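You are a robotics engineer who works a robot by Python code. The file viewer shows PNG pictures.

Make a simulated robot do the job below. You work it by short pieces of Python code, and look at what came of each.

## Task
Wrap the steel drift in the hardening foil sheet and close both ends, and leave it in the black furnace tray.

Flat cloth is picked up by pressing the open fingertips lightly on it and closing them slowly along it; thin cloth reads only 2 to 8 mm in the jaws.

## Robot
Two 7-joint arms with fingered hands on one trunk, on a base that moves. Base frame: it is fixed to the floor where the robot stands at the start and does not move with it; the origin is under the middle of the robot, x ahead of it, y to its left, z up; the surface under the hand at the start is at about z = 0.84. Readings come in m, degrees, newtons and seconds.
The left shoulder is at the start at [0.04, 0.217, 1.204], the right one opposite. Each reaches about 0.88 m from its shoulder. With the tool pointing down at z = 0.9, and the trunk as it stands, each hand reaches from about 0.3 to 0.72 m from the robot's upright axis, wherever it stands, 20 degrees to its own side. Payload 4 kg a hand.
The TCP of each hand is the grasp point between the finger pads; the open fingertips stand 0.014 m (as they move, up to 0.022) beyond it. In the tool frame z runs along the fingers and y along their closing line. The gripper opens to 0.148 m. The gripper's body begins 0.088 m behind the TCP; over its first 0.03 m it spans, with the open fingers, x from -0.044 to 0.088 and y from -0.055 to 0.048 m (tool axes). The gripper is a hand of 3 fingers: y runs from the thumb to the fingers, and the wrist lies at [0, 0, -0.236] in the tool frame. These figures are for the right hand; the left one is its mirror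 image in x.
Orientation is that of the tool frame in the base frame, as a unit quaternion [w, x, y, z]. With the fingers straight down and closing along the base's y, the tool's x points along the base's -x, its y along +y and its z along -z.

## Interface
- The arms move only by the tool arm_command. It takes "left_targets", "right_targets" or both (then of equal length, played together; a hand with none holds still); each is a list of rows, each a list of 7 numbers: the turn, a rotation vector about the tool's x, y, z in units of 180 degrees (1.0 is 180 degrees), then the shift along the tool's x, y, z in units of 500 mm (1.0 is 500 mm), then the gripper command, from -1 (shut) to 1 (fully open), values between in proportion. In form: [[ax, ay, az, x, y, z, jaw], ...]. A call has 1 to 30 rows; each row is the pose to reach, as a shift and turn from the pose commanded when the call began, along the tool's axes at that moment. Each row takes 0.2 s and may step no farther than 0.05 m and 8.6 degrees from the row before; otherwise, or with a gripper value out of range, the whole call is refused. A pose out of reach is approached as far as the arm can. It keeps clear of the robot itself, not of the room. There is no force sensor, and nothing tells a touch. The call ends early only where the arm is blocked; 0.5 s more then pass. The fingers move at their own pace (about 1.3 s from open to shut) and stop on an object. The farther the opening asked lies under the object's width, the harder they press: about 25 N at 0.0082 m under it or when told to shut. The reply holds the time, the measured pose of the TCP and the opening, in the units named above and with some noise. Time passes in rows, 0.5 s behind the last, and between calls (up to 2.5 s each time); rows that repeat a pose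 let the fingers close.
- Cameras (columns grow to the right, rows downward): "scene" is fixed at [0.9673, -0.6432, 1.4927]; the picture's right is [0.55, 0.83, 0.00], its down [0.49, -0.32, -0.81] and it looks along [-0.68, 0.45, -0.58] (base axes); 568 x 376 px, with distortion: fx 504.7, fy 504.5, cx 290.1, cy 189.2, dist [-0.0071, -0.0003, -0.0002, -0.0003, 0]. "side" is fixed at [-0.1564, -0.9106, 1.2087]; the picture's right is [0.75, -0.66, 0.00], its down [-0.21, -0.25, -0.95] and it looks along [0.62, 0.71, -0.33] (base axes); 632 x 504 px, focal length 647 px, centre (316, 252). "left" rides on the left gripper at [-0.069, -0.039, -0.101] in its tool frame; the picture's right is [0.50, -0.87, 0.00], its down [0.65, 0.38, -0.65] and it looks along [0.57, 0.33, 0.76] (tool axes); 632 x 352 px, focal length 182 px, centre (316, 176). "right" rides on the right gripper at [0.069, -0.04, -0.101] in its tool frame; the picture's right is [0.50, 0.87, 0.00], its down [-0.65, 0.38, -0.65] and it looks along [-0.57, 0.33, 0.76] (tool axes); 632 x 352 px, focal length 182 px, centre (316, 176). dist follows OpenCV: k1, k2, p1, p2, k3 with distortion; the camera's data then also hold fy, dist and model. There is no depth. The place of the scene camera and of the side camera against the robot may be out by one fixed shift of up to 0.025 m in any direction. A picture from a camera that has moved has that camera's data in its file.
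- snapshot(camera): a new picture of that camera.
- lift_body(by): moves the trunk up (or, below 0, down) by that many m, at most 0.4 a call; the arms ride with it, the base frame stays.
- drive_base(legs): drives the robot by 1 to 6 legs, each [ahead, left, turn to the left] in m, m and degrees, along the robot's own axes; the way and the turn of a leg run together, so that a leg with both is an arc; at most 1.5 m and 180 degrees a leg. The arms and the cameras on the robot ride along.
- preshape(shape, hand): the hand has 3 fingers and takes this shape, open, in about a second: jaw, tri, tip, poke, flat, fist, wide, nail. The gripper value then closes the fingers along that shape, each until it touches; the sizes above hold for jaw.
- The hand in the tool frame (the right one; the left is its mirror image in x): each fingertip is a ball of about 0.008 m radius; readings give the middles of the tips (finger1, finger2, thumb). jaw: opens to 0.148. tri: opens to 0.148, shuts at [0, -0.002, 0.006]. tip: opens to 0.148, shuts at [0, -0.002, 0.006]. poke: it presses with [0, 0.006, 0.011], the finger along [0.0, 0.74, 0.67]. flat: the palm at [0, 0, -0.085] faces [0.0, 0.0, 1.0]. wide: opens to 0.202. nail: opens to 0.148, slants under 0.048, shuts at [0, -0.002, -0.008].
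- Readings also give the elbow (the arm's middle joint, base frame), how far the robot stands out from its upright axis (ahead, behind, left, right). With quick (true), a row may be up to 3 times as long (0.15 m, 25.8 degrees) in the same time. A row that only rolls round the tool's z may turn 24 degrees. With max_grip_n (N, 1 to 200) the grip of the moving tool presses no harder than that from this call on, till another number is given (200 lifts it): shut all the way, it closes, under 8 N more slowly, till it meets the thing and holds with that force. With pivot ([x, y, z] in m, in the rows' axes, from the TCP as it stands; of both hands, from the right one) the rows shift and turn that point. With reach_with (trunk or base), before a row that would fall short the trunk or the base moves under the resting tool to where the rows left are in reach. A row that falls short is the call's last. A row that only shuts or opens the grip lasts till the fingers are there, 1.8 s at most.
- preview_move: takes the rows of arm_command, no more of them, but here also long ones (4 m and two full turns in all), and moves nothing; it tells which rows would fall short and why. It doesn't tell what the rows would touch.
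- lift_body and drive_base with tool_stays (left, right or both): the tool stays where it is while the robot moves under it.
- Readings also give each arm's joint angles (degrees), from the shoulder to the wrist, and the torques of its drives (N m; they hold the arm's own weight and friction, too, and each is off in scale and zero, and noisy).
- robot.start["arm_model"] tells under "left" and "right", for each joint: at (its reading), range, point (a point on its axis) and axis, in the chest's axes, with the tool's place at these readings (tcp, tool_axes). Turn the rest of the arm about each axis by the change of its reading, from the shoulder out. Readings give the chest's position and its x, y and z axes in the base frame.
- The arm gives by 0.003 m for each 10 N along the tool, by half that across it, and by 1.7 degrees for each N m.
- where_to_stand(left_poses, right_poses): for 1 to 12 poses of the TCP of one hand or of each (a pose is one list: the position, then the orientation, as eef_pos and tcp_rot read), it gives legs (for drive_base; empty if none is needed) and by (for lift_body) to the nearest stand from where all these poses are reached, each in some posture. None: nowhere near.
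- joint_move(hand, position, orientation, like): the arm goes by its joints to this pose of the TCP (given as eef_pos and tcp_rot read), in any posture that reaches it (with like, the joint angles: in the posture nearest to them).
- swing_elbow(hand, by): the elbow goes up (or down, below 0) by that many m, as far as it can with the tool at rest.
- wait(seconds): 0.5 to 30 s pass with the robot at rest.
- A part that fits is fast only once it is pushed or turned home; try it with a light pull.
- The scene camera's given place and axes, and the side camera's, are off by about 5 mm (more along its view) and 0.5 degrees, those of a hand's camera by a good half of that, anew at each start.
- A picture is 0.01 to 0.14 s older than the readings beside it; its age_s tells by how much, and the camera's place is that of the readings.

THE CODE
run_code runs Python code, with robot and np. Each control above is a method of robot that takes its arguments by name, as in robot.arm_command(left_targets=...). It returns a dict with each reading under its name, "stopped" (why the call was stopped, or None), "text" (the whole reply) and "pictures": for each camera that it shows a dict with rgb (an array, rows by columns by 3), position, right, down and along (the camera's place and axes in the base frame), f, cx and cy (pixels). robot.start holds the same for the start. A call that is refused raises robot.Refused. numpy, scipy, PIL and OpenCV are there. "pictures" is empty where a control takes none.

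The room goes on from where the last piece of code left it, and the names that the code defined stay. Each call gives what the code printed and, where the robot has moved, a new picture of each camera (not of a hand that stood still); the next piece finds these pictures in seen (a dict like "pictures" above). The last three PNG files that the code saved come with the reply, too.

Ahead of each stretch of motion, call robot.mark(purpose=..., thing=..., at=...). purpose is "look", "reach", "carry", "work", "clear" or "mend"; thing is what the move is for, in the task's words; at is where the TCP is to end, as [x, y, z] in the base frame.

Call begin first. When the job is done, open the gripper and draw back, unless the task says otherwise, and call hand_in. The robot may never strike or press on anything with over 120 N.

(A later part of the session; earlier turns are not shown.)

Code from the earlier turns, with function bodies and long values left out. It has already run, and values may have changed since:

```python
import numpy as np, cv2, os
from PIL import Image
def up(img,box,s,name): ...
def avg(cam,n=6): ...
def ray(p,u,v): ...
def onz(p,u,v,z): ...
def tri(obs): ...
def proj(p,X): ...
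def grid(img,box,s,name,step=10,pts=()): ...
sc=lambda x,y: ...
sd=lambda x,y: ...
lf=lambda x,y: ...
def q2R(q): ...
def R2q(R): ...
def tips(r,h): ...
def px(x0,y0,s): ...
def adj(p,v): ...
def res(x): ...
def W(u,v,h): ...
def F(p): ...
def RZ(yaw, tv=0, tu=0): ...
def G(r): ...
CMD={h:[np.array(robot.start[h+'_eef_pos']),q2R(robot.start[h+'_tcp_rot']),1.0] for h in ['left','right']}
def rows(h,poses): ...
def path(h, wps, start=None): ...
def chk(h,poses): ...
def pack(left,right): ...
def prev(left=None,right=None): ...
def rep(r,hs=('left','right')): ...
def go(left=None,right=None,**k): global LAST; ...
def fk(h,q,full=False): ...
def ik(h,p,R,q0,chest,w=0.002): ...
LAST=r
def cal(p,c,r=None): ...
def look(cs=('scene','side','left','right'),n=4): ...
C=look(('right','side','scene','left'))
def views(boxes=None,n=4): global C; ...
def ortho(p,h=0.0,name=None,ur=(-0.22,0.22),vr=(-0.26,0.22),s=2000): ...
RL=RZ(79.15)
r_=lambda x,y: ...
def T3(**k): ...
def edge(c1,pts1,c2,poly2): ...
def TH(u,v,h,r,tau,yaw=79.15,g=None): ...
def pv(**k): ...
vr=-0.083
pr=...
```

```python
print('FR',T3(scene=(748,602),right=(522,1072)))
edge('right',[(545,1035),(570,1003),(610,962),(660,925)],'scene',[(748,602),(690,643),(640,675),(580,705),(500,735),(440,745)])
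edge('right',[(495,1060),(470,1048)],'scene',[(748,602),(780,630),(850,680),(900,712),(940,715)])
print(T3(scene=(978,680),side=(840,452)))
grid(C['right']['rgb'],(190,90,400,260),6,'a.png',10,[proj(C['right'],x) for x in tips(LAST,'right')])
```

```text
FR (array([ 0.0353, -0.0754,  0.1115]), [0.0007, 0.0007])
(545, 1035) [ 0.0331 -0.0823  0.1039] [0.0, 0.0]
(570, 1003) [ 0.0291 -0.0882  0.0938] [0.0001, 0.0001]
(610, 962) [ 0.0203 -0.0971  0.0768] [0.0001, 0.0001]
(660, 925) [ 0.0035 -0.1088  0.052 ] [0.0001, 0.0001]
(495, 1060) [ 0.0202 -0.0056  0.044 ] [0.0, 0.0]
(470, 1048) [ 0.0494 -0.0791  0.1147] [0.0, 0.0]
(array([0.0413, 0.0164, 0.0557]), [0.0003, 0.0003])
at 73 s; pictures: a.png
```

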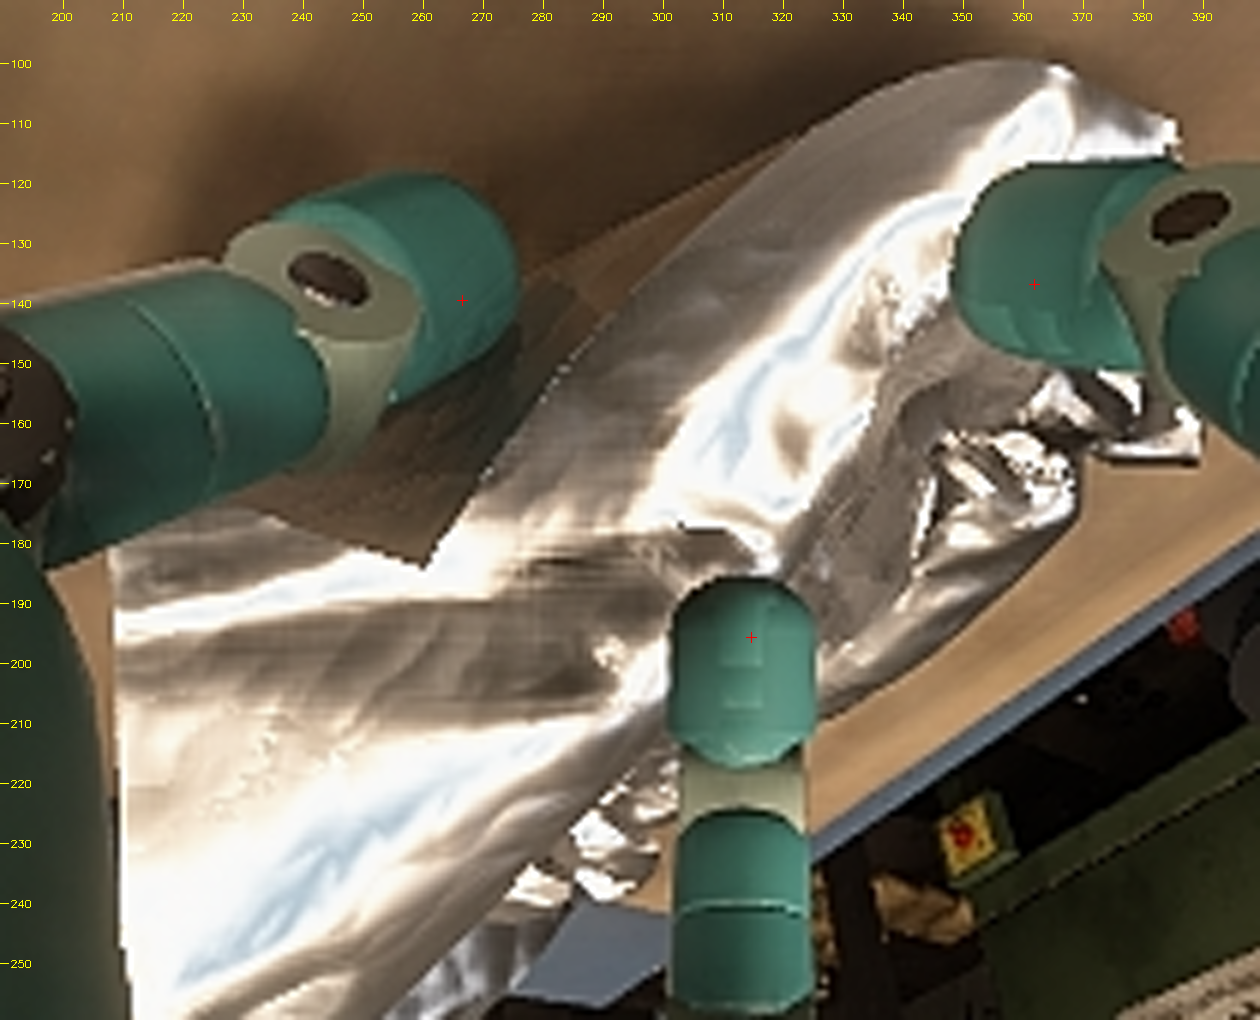

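```python
rr=lambda x,y:(190+(x+.5)/6-.5,90+(y+.5)/6-.5)
poly=[(425,568),(500,455),(600,335),(720,215),(830,125),(930,72),(1010,58),(1060,68)]
poly=[(2*u+.5,2*v+.5+704) for u,v in (rr(*p) for p in poly)]
edge('side',[(830,738),(870,703),(905,640),(925,570),(936,510)],'right',poly)
o,d=ray(C['right'],*rr(425,568))
cand=[o+d*t for t in np.arange(0.09,0.17,0.01)]
for c_ in cand: print(F(c_),(proj(C['side'],c_)-[160,120])*6,(proj(C['scene'],c_)-[350,130])*6,proj(C['left'],c_)*2)
grid(C['side']['rgb'],(270,160,345,240),14,'a.png',10,[proj(C['side'],x) for x in cand])
grid(C['left']['rgb'],(360,160,500,290),8,'b.png',10,[proj(C['left'],x) for x in cand])
```

```text
(830, 738) [-0.0204 -0.0882 -0.0028] [0.0001, 0.0001]
(870, 703) [-0.0194 -0.1112  0.0145] [0.0, 0.0]
(905, 640) [-0.01   -0.1157  0.0336] [0.0, 0.0]
(925, 570) [ 0.0045 -0.1026  0.0497] [0.0001, 0.0001]
(936, 510) [ 0.014  -0.0929  0.0646] [0.0, 0.0]
[ 0.037  -0.0789  0.1162] [975.68067682 321.19273197] [744.4775084  591.28409818] [889.15218782 523.78452586]
[ 0.034  -0.0719  0.1096] [955.57960119 339.54404523] [752.85103171 597.09639875] [876.9924897 509.5837165]
[ 0.0311 -0.065   0.103 ] [935.69690272 357.69599068] [761.05917686 602.79399279] [865.04657381 495.63257457]
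[ 0.0282 -0.0581  0.0964] [916.02904198 375.65179963] [769.1067913  608.38024002] [853.30885145 481.92457326]
[ 0.0252 -0.0512  0.0898] [896.57255561 393.41463397] [776.99853499 613.85837034] [841.77392704 468.45341131]
[ 0.0223 -0.0443  0.0832] [877.32405431 410.98758797] [784.73888942 619.23148999] [830.43658983 455.21300329]
[ 0.0194 -0.0373  0.0766] [858.28022083 428.37369011] [792.33216604 624.50258748] [819.2918061  442.19747054]
[ 0.0165 -0.0304  0.07  ] [839.43780812 445.5759048 ] [799.78251423 629.67453902] [808.33471166 429.40113235]
[ 0.0135 -0.0235  0.0634] [820.79363744 462.59713407] [807.09392887 634.75011381] [797.56060479 416.81849778]
at 73 s; pictures: a.png, b.png
```

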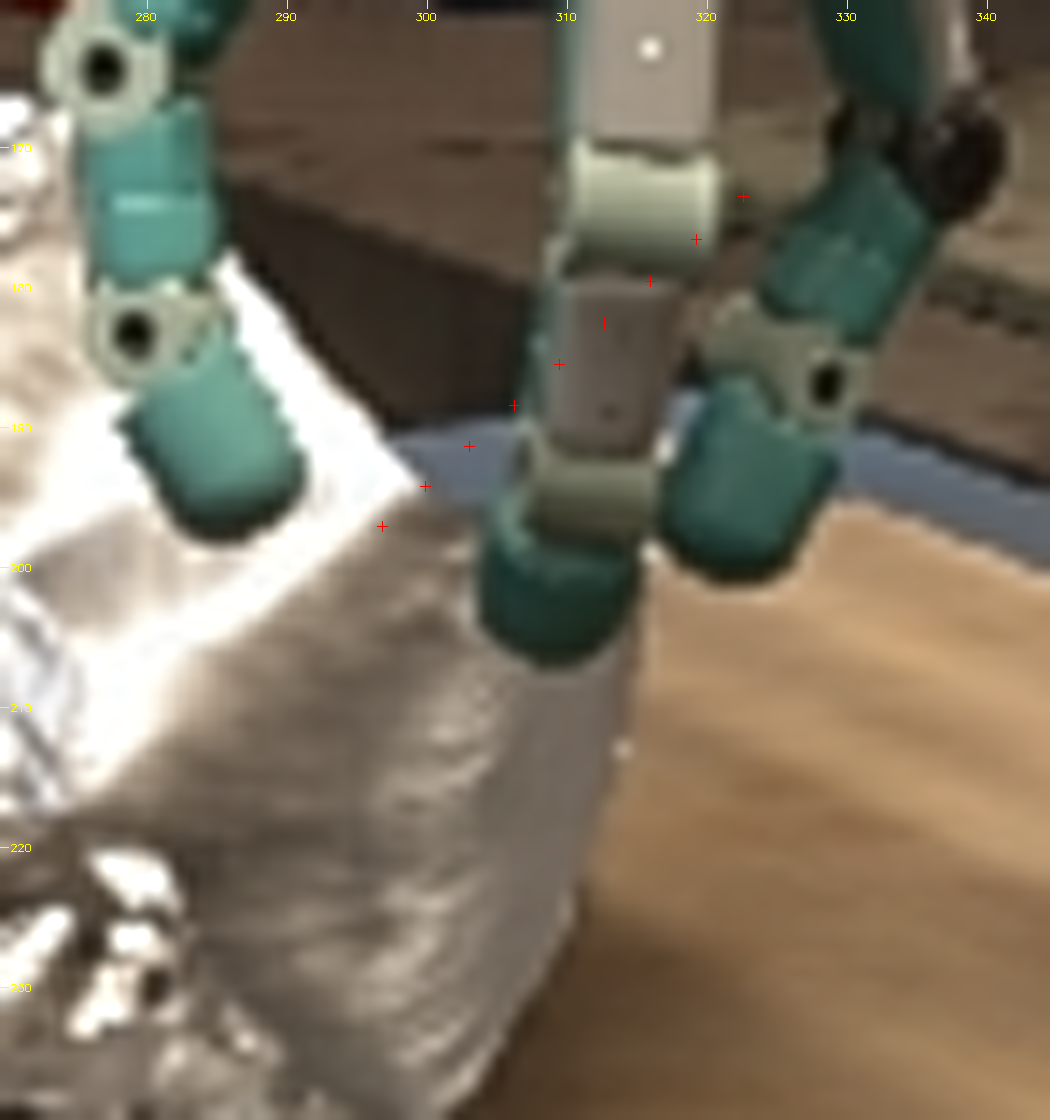

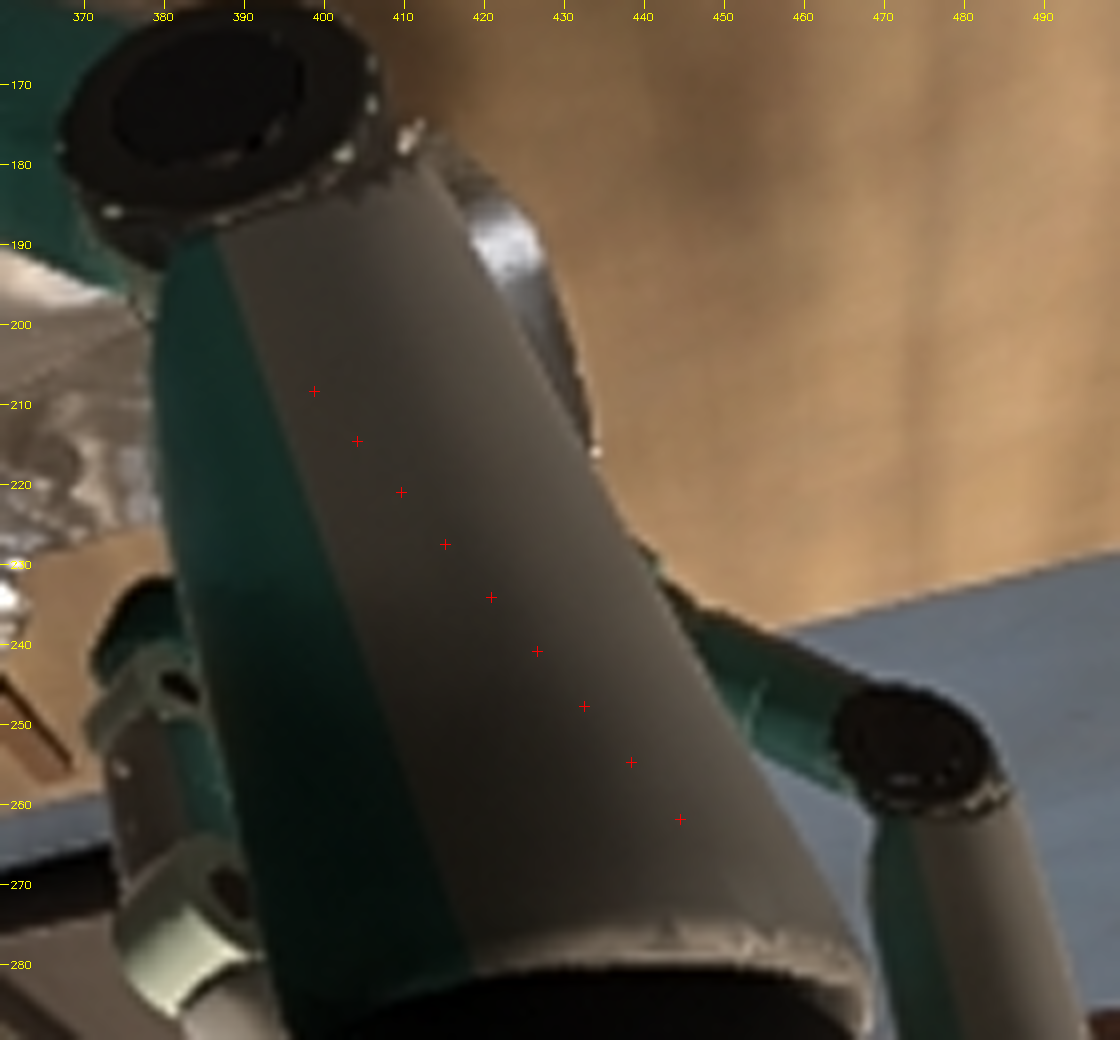

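```python
Rk=RZ(74,5)
pr=path('right',[(W(0.015,-0.070,0.081),RZ(80,7),G(0.023),3),(W(0.023,-0.066,0.079),Rk,-1,3),(W(0.023,-0.066,0.079),Rk,-1,1)])
robot.mark(purpose='reach',thing='hardening foil sheet',at=list(map(float,pr[-1][0])))
if pv(right=pr): r=go(right=pr,max_grip_n=30)
pr=path('right',[(W(0.0,-0.088,0.102),RZ(78,2),-1,3),(W(-0.03,-0.108,0.122),RL,-1,3),(W(-0.07,-0.114,0.132),RZ(79.15,-3),-1,3)])
pl=path('left',[(W(-0.03,0.122,0.113),RL,-1,3),(W(-0.045,0.124,0.119),RL,-1,3),(W(-0.075,0.126,0.124),RZ(79.15,-3),-1,3)])
robot.mark(purpose='work',thing='hardening foil sheet',at=list(map(float,pr[-1][0])))
if pv(left=pl,right=pr):
    r=go(pl,pr)
    views({'scene':(350,130,568,320),'side':(160,120,370,280)})
```

```text
{'right': (np.float64(0.0083), np.float64(2.7), 7)} every row is in reach
right fingertips at the last pose, as now bent (base frame): [[0.576, -0.069, 0.926], [0.592, -0.009, 0.926], [0.636, -0.054, 0.923]]
t 75.1 stopped None
right uvh [ 0.0234 -0.0655  0.0799] err [0.0005 0.0004 0.0009] rot err [ 0.3  0.1 -0. ] open 0.0001
   tips [[0.0058, 0.0044, 0.0083], [-0.0081, 0.0056, 0.007], [-0.0002, -0.0076, 0.0074]] 
   tips uvh [[0.0178, -0.0709, 0.072], [0.0179, -0.0569, 0.0734], [0.0303, -0.066, 0.0718]]
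   q [96.6, 5.1, -114.7, 54.4, -93.1, 92.2, 32.7] tau [19.18, -0.05, 4.99, -0.81, 0.0, -0.05, 0.09] elbow [0.4048, -0.2236, 1.2335]
{'left': (np.float64(0.012), np.float64(1.0), 9), 'right': (np.float64(0.0145), np.float64(1.7), 9)} every row is in reach
left fingertips at the last pose, as now bent (base frame): [[0.537, 0.168, 0.967], [0.537, 0.159, 0.966], [0.548, 0.162, 0.968]]
right fingertips at the last pose, as now bent (base frame): [[0.497, -0.078, 0.975], [0.499, -0.065, 0.976], [0.51, -0.075, 0.976]]
t 76.4 stopped stopped in row 4 (right hand): the arm was blocked; the commanded pose is now the measured one
time_s: 76.4
left_eef_pos: [0.5881, 0.1494, 0.9635]
left_tcp_rot: [-0.001, -0.638, 0.77, -0.004]
left_opening: 0.0
left_shape: jaw
left_fingertips: [[-0.0042, 0.0048, 0.0073], [0.0054, 0.004, 0.0084], [0.0005, -0.0087, 0.0064]]
left_joint angles: [92.8, 25.6, -95.1, 76.9, -119.7, 104.2, 7.6]
left_joint torques: [14.91, 0.11, 7.42, 0.47, -0.11, -0.08, -0.14]
left_elbow: [0.3817, 0.3481, 1.2152]
right_eef_pos: [0.5885, -0.0534, 0.9445]
right_tcp_rot: [-0.019, -0.615, 0.788, 0.024]
right_opening: 0.0001
right_shape: jaw
right_fingertips: [[0.0051, 0.0051, 0.0092], [-0.0054, 0.0041, 0.0062], [-0.0001, -0.007, 0.0083]]
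right_joint angles: [99.3, 9.1, -114.3, 64.3, -94.6, 89.7, 37.3]
right_joint torques: [19.69, 0.04, 5.56, -1.44, -0.01, 0.01, 0.14]
right_elbow: [0.4015, -0.2457, 1.2483]
left joints allow a turn about the tool's z of: [180.0, -190.0]
right joints allow a turn about the tool's z of: [140.0, -200.0]
trunk travel left (down, up): [-0.374, 0.132]
robot x, y, heading: [0.0031, 0.003, 0.0]
stands out: [0.661, 0.276, 0.419, 0.326]
chest position: [0.0072, 0.0016, 1.2028]
chest axes: [[1.0, 0.0, -0.0058], [0.0, 1.0, -0.0008], [0.0058, 0.0008, 1.0]]
stopped in row 4 (right hand): the arm was blocked; the commanded pose is now the measured one
left uvh [-0.0265  0.122   0.112 ] err [ 0.0469 -0.013  -0.012 ] rot err [0.1 2.7 0.1] open 0.0
   tips [[-0.0042, 0.0048, 0.0073], [0.0054, 0.004, 0.0084], [0.0005, -0.0087, 0.0064]] 
   tips uvh [[-0.0313, 0.1262, 0.1046], [-0.0304, 0.1166, 0.1036], [-0.0178, 0.1215, 0.1056]]
   q [92.8, 25.6, -95.1, 76.9, -119.7, 104.2, 7.6] tau [14.91, 0.11, 7.42, 0.47, -0.11, -0.08, -0.14] elbow [0.3817, 0.3481, 1.2152]
right uvh [ 0.0121 -0.0771  0.093 ] err [ 0.0875  0.0208 -0.039 ] rot err [ 1.4  6.4 -3.2] open 0.0001
   tips [[0.0051, 0.0051, 0.0092], [-0.0054, 0.0041, 0.0062], [-0.0001, -0.007, 0.0083]] 
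   tips uvh [[0.0061, -0.0819, 0.0841], [0.0079, -0.0714, 0.0871], [0.0185, -0.0774, 0.0843]]
   q [99.3, 9.1, -114.3, 64.3, -94.6, 89.7, 37.3] tau [19.69, 0.04, 5.56, -1.44, -0.01, 0.01, 0.14] elbow [0.4015, -0.2457, 1.2483]
at 79 s; pictures: scene, right, side, a.png, b.png, c.png
```

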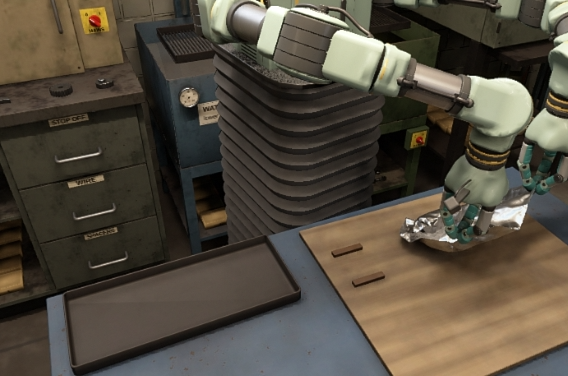

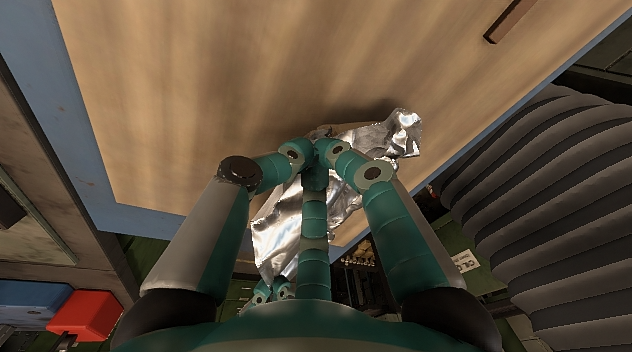

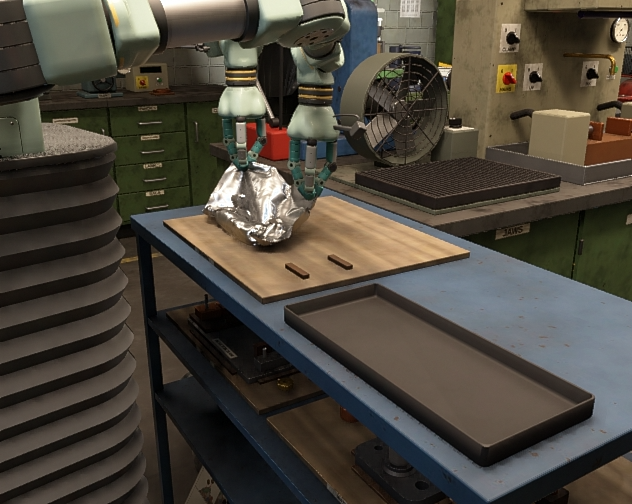

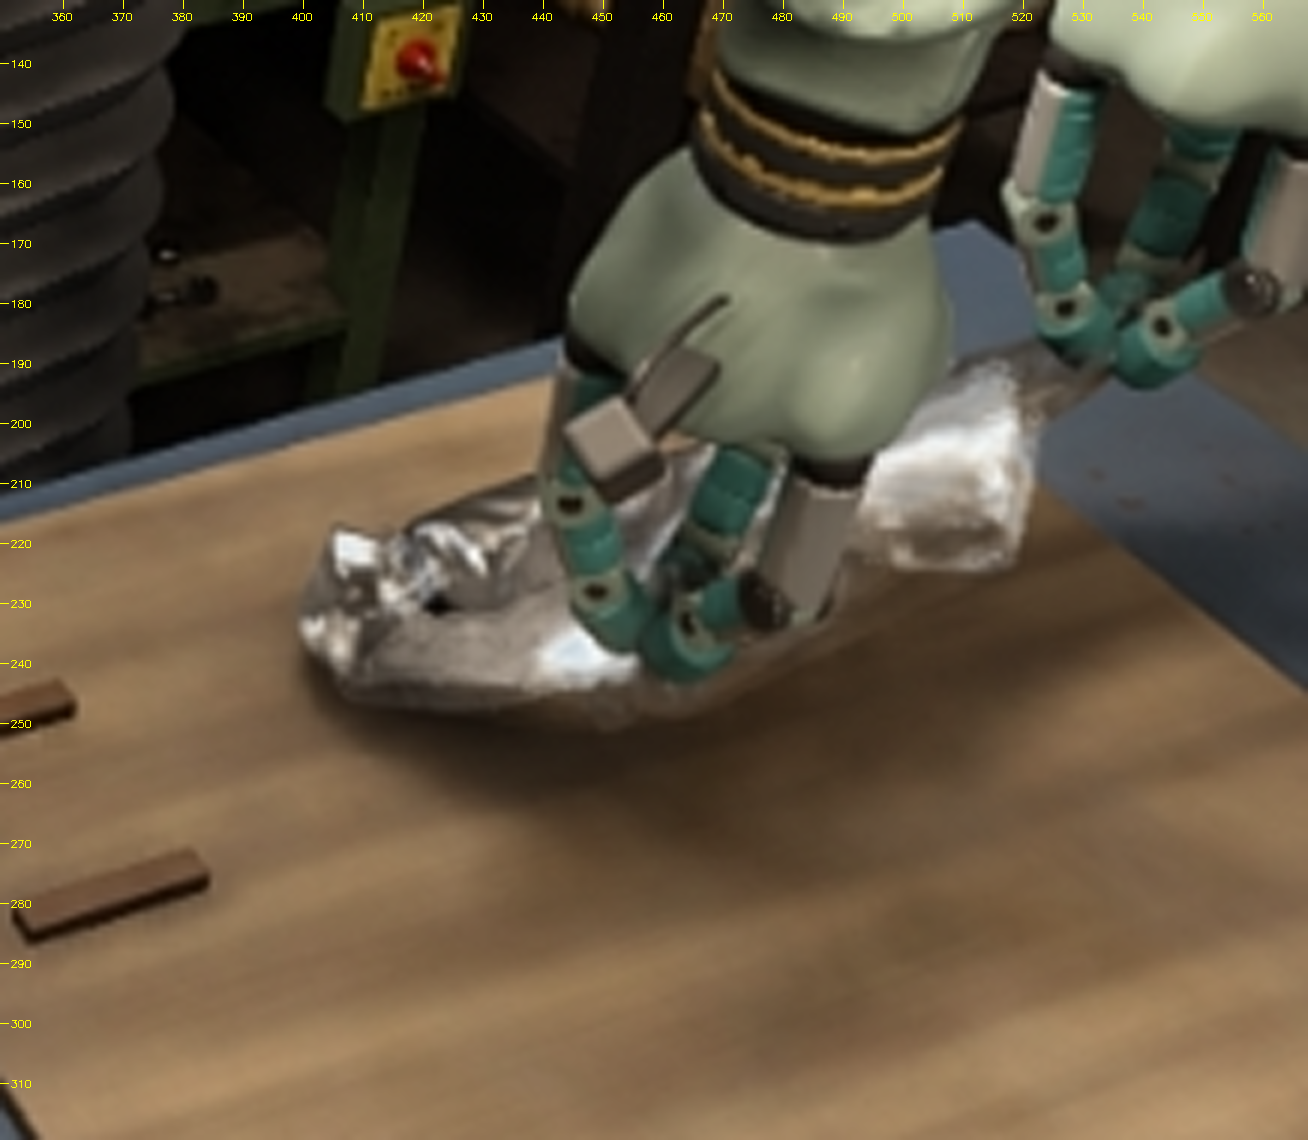

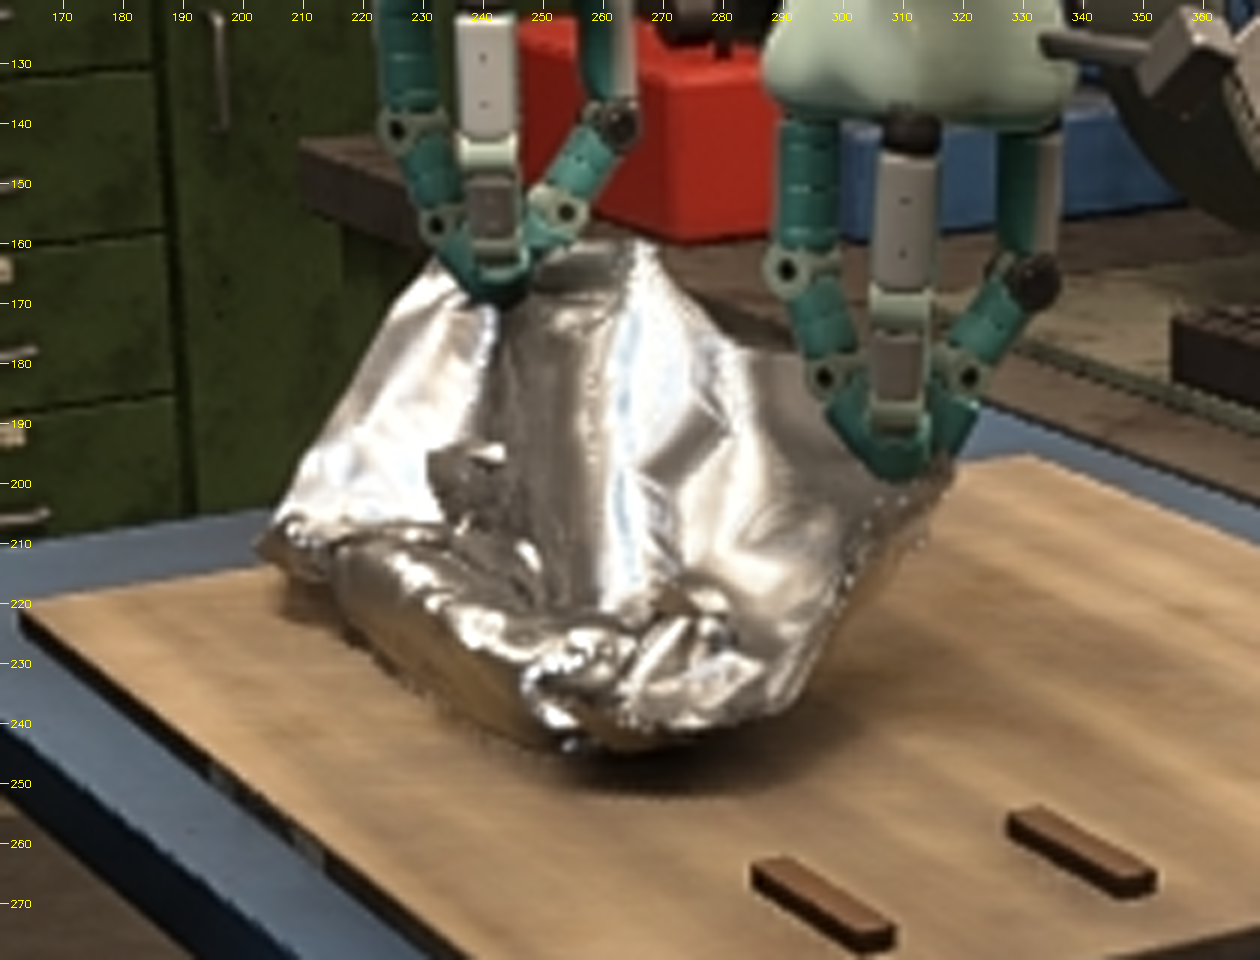

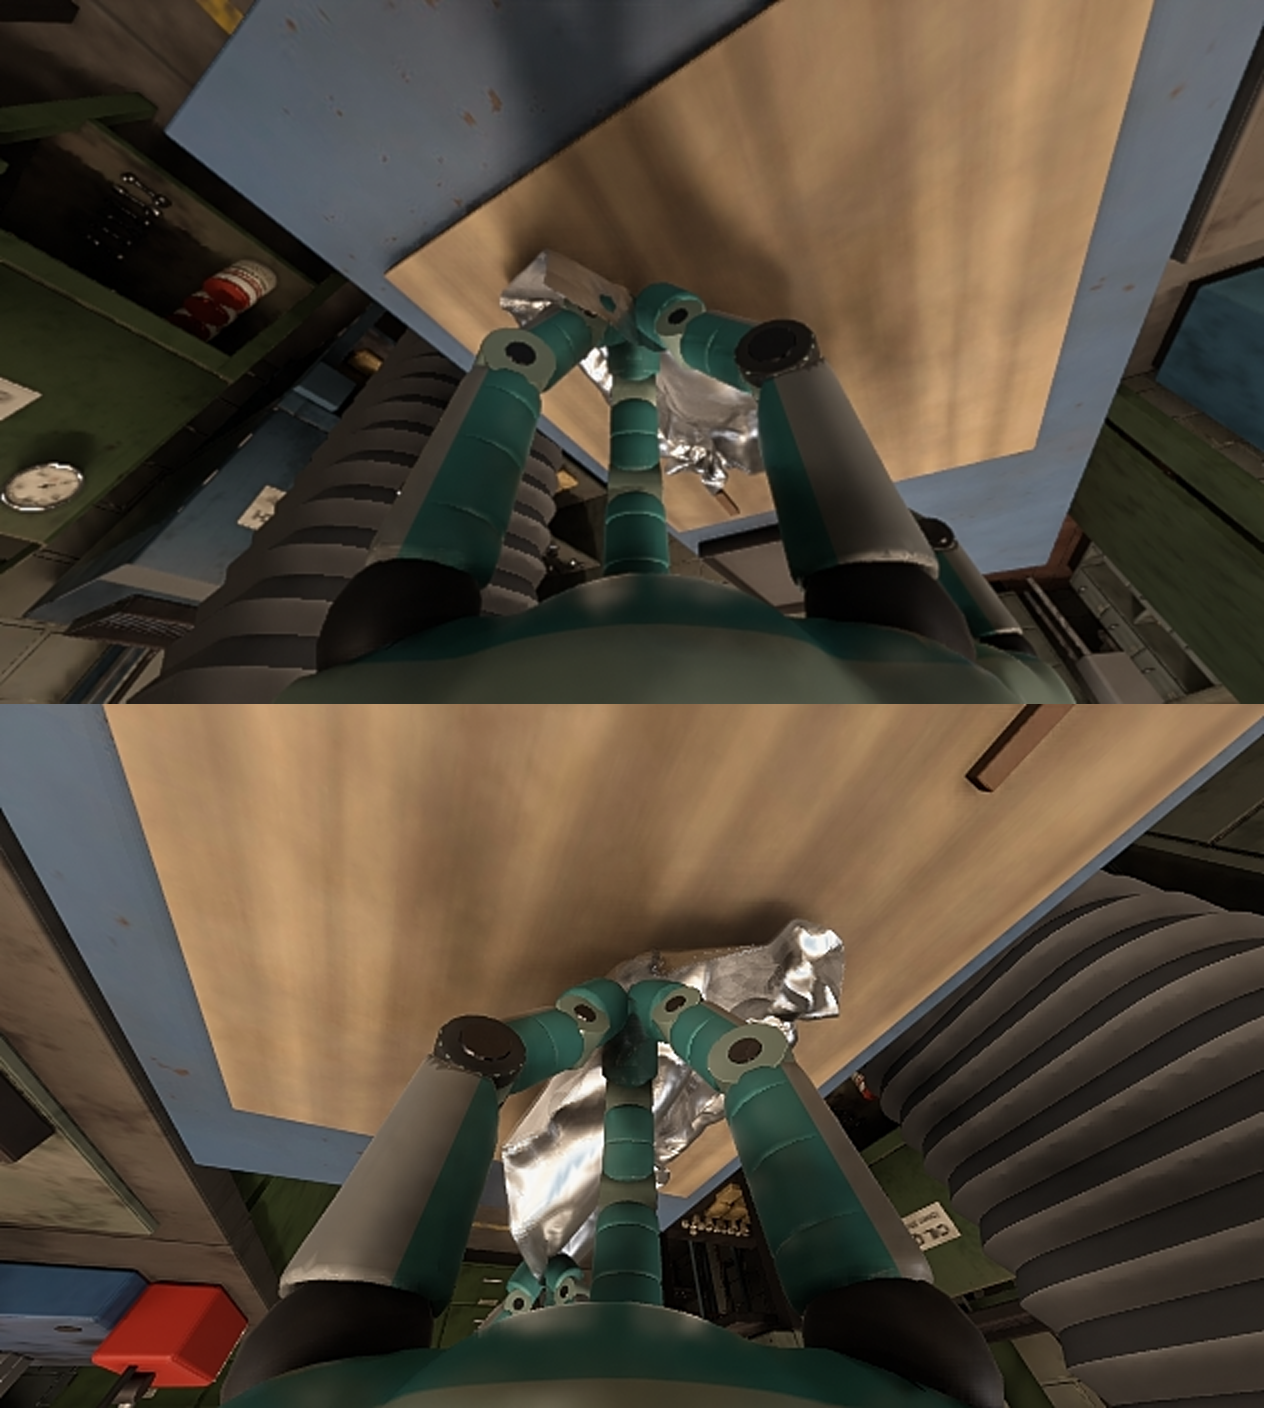

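```python
for h in ('left','right'): CMD[h]=[np.array(LAST[h+'_eef_pos']),q2R(LAST[h+'_tcp_rot']),-1]
C=look(n=3)
grid(C['scene']['rgb'],(380,160,568,280),8,'a.png',10)
grid(C['side']['rgb'],(190,140,350,260),9,'b.png',10)
im=np.hstack([cv2.resize(C['left']['rgb'][100:300,230:460],None,fx=4,fy=4,interpolation=cv2.INTER_CUBIC),cv2.resize(C['right']['rgb'][100:300,220:450],None,fx=4,fy=4,interpolation=cv2.INTER_CUBIC)]);Image.fromarray(im).save('c.png')
```

```text
at 83 s; pictures: a.png, b.png, c.png
```

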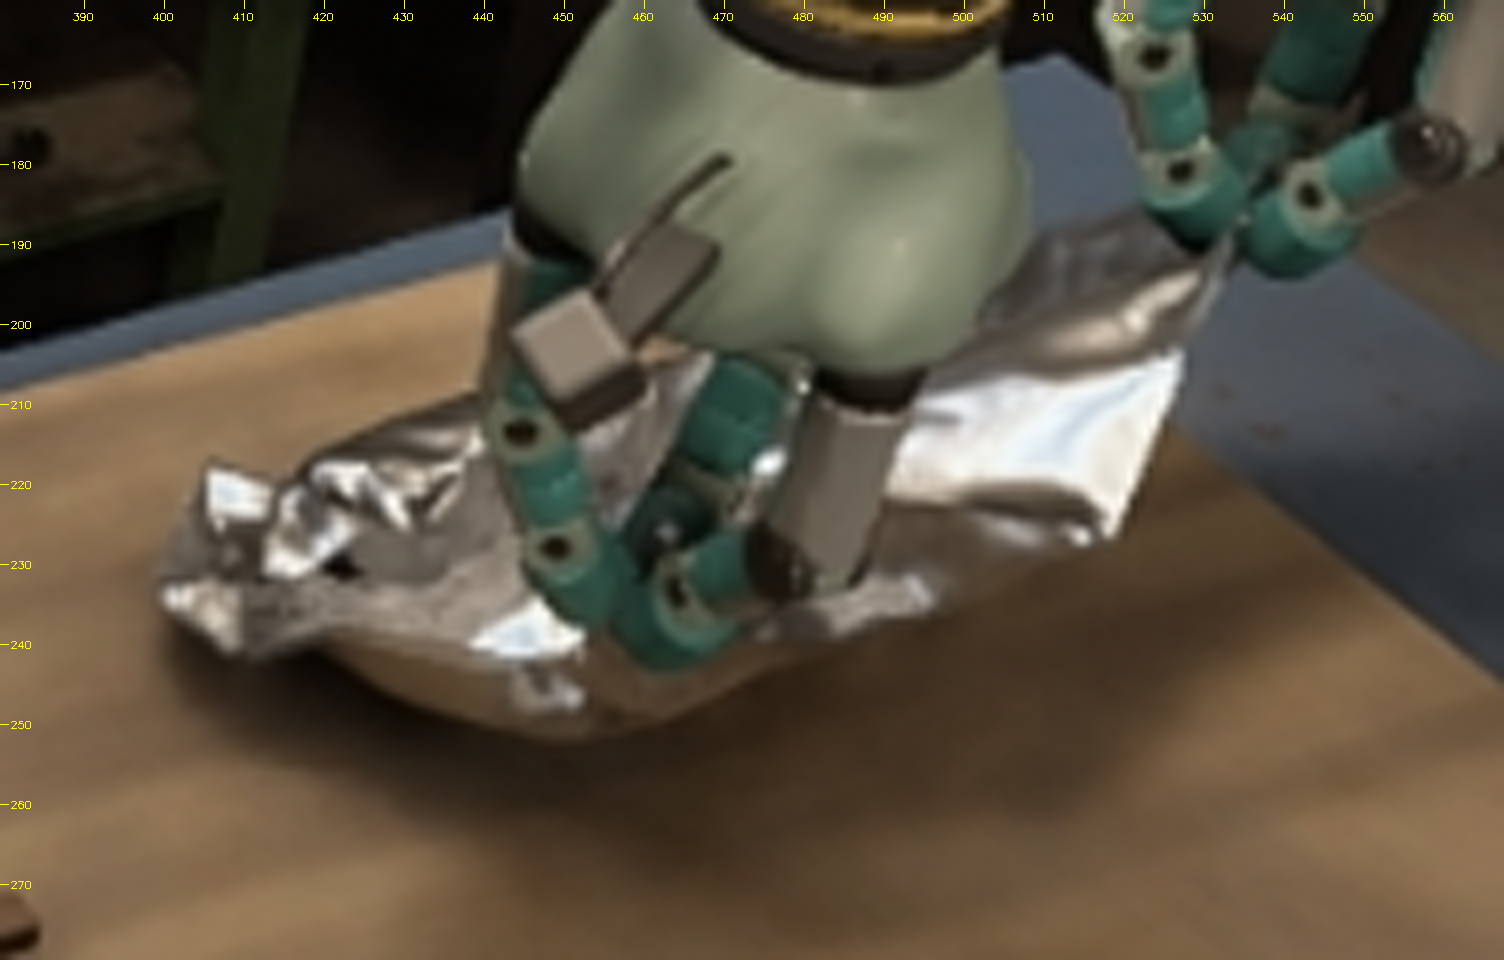

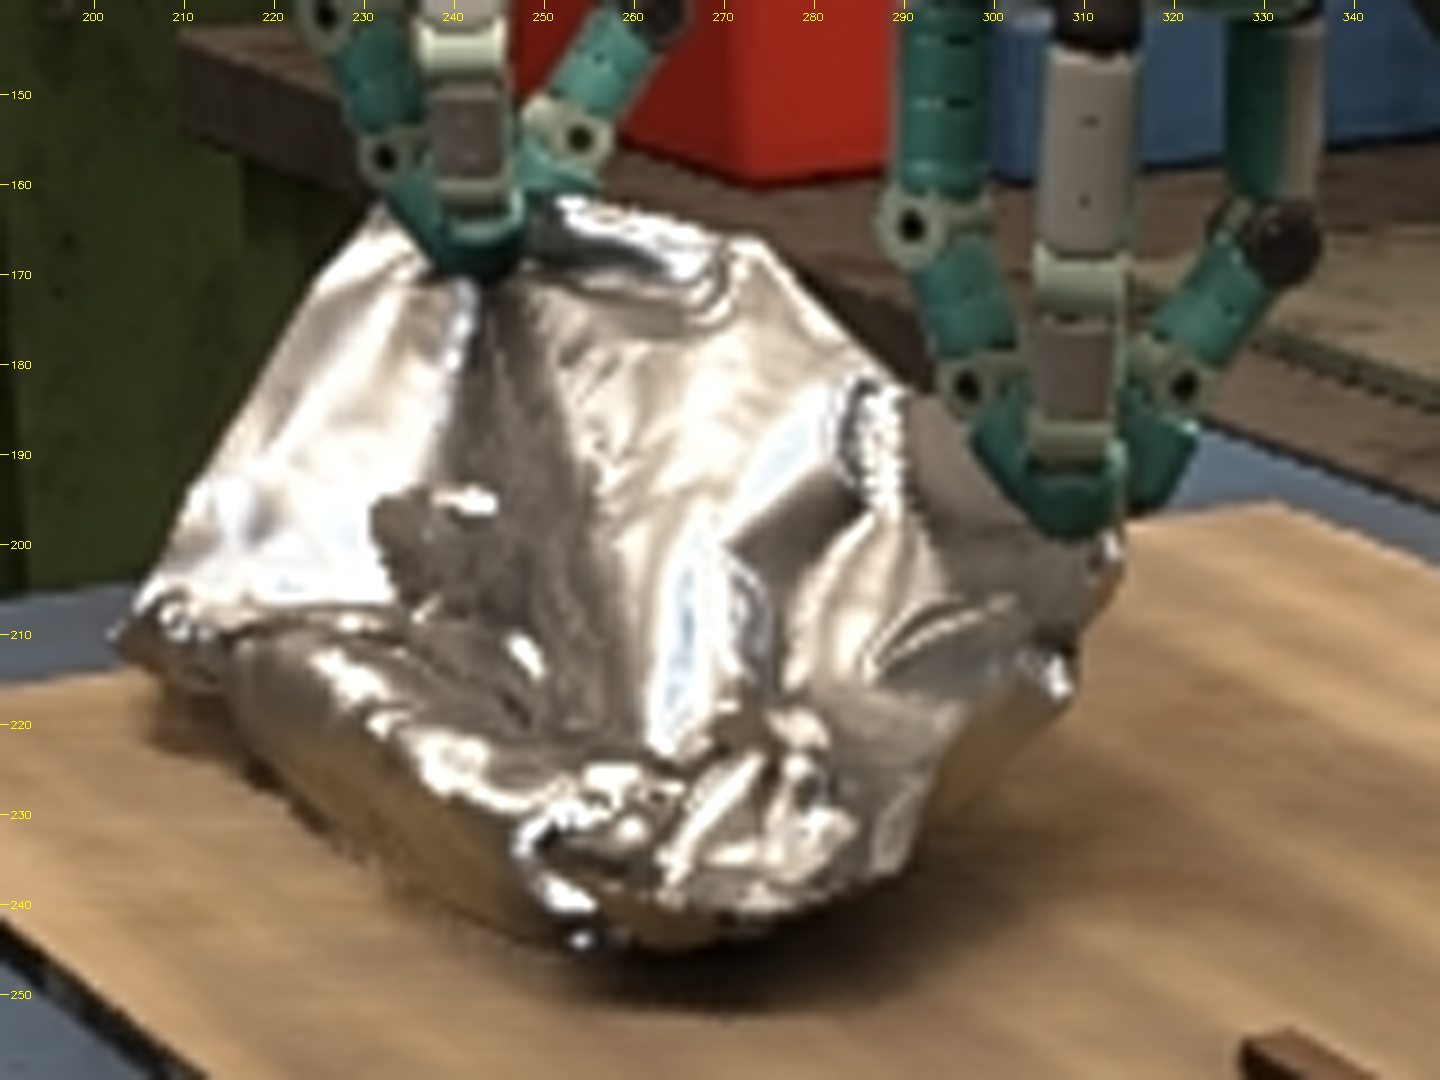

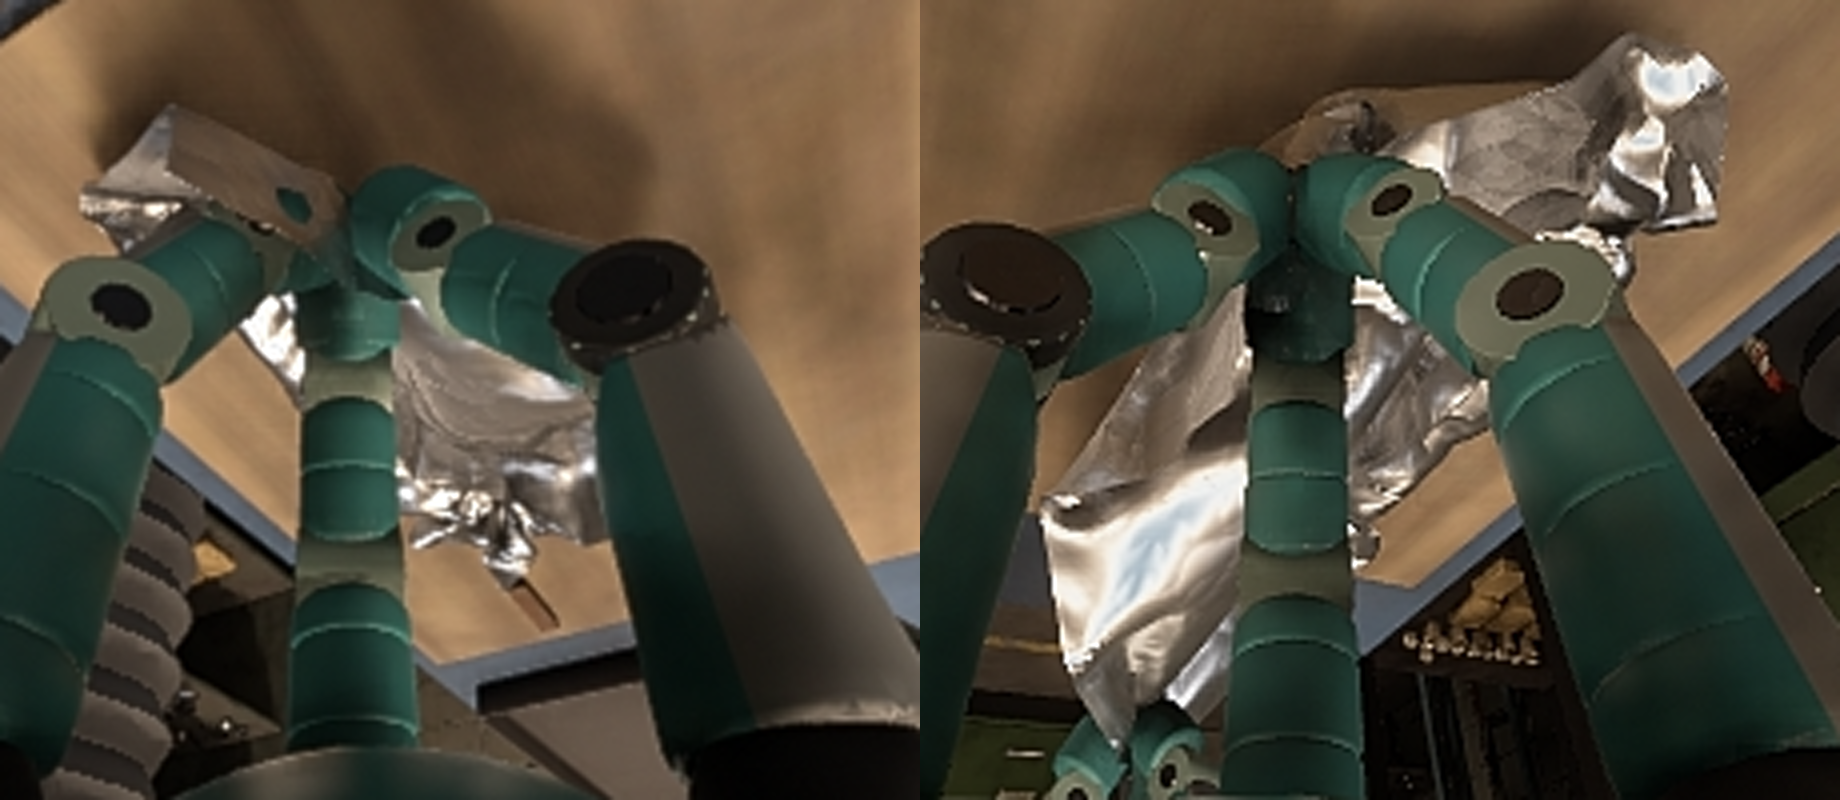

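```python
pr=path('right',[(W(-0.012,-0.085,0.103),RZ(77,2),-1,5),(W(-0.035,-0.092,0.113),RL,-1,5)])
pl=path('left',[(W(-0.034,0.120,0.112),RL,-1,5),(W(-0.046,0.118,0.114),RL,-1,5)])
if pv(left=pl,right=pr):
    r=go(pl,pr)
    if r['stopped']:
        for h in ('left','right'): CMD[h]=[np.array(LAST[h+'_eef_pos']),q2R(LAST[h+'_tcp_rot']),-1]
    views({'scene':(350,130,568,320),'side':(160,120,370,280)},n=1)
```

```text
{'left': (np.float64(0.0029), np.float64(0.1), 10), 'right': (np.float64(0.0055), np.float64(0.6), 10)} every row is in reach
left fingertips at the last pose, as now bent (base frame): [[0.564, 0.155, 0.958], [0.563, 0.146, 0.957], [0.576, 0.148, 0.958]]
right fingertips at the last pose, as now bent (base frame): [[0.534, -0.063, 0.955], [0.536, -0.054, 0.958], [0.546, -0.061, 0.956]]
t 85.9 stopped None
left uvh [-0.0478  0.1182  0.1154] err [-0.0017  0.0006  0.0014] rot err [ 0.5 -0.   0.1] open 0.0
   tips [[-0.0042, 0.0048, 0.0073], [0.0054, 0.004, 0.0084], [0.0005, -0.0087, 0.0064]] 
   tips uvh [[-0.0526, 0.1225, 0.1081], [-0.0518, 0.1129, 0.107], [-0.0391, 0.1178, 0.109]]
   q [93.3, 27.5, -95.2, 82.9, -120.3, 105.1, 11.3] tau [13.36, 0.2, 8.21, 0.46, -0.13, -0.16, -0.04] elbow [0.3758, 0.3576, 1.2195]
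right uvh [-0.0357 -0.0924  0.1122] err [-0.0008 -0.0002 -0.0008] rot err [ 0.2 -0.  -0. ] open 0.0001
   tips [[0.0051, 0.0051, 0.0092], [-0.0054, 0.0041, 0.0062], [-0.0001, -0.007, 0.0083]] 
   tips uvh [[-0.0408, -0.0974, 0.103], [-0.0398, -0.0869, 0.106], [-0.0287, -0.0922, 0.1039]]
   q [104.2, 15.8, -113.4, 85.5, -99.2, 85.5, 50.5] tau [17.4, -0.7, 6.29, -1.19, -0.04, -0.01, 0.06] elbow [0.3924, -0.2899, 1.2822]
at 87 s; pictures: scene, right, left, side, a.png, b.png, c.png
```

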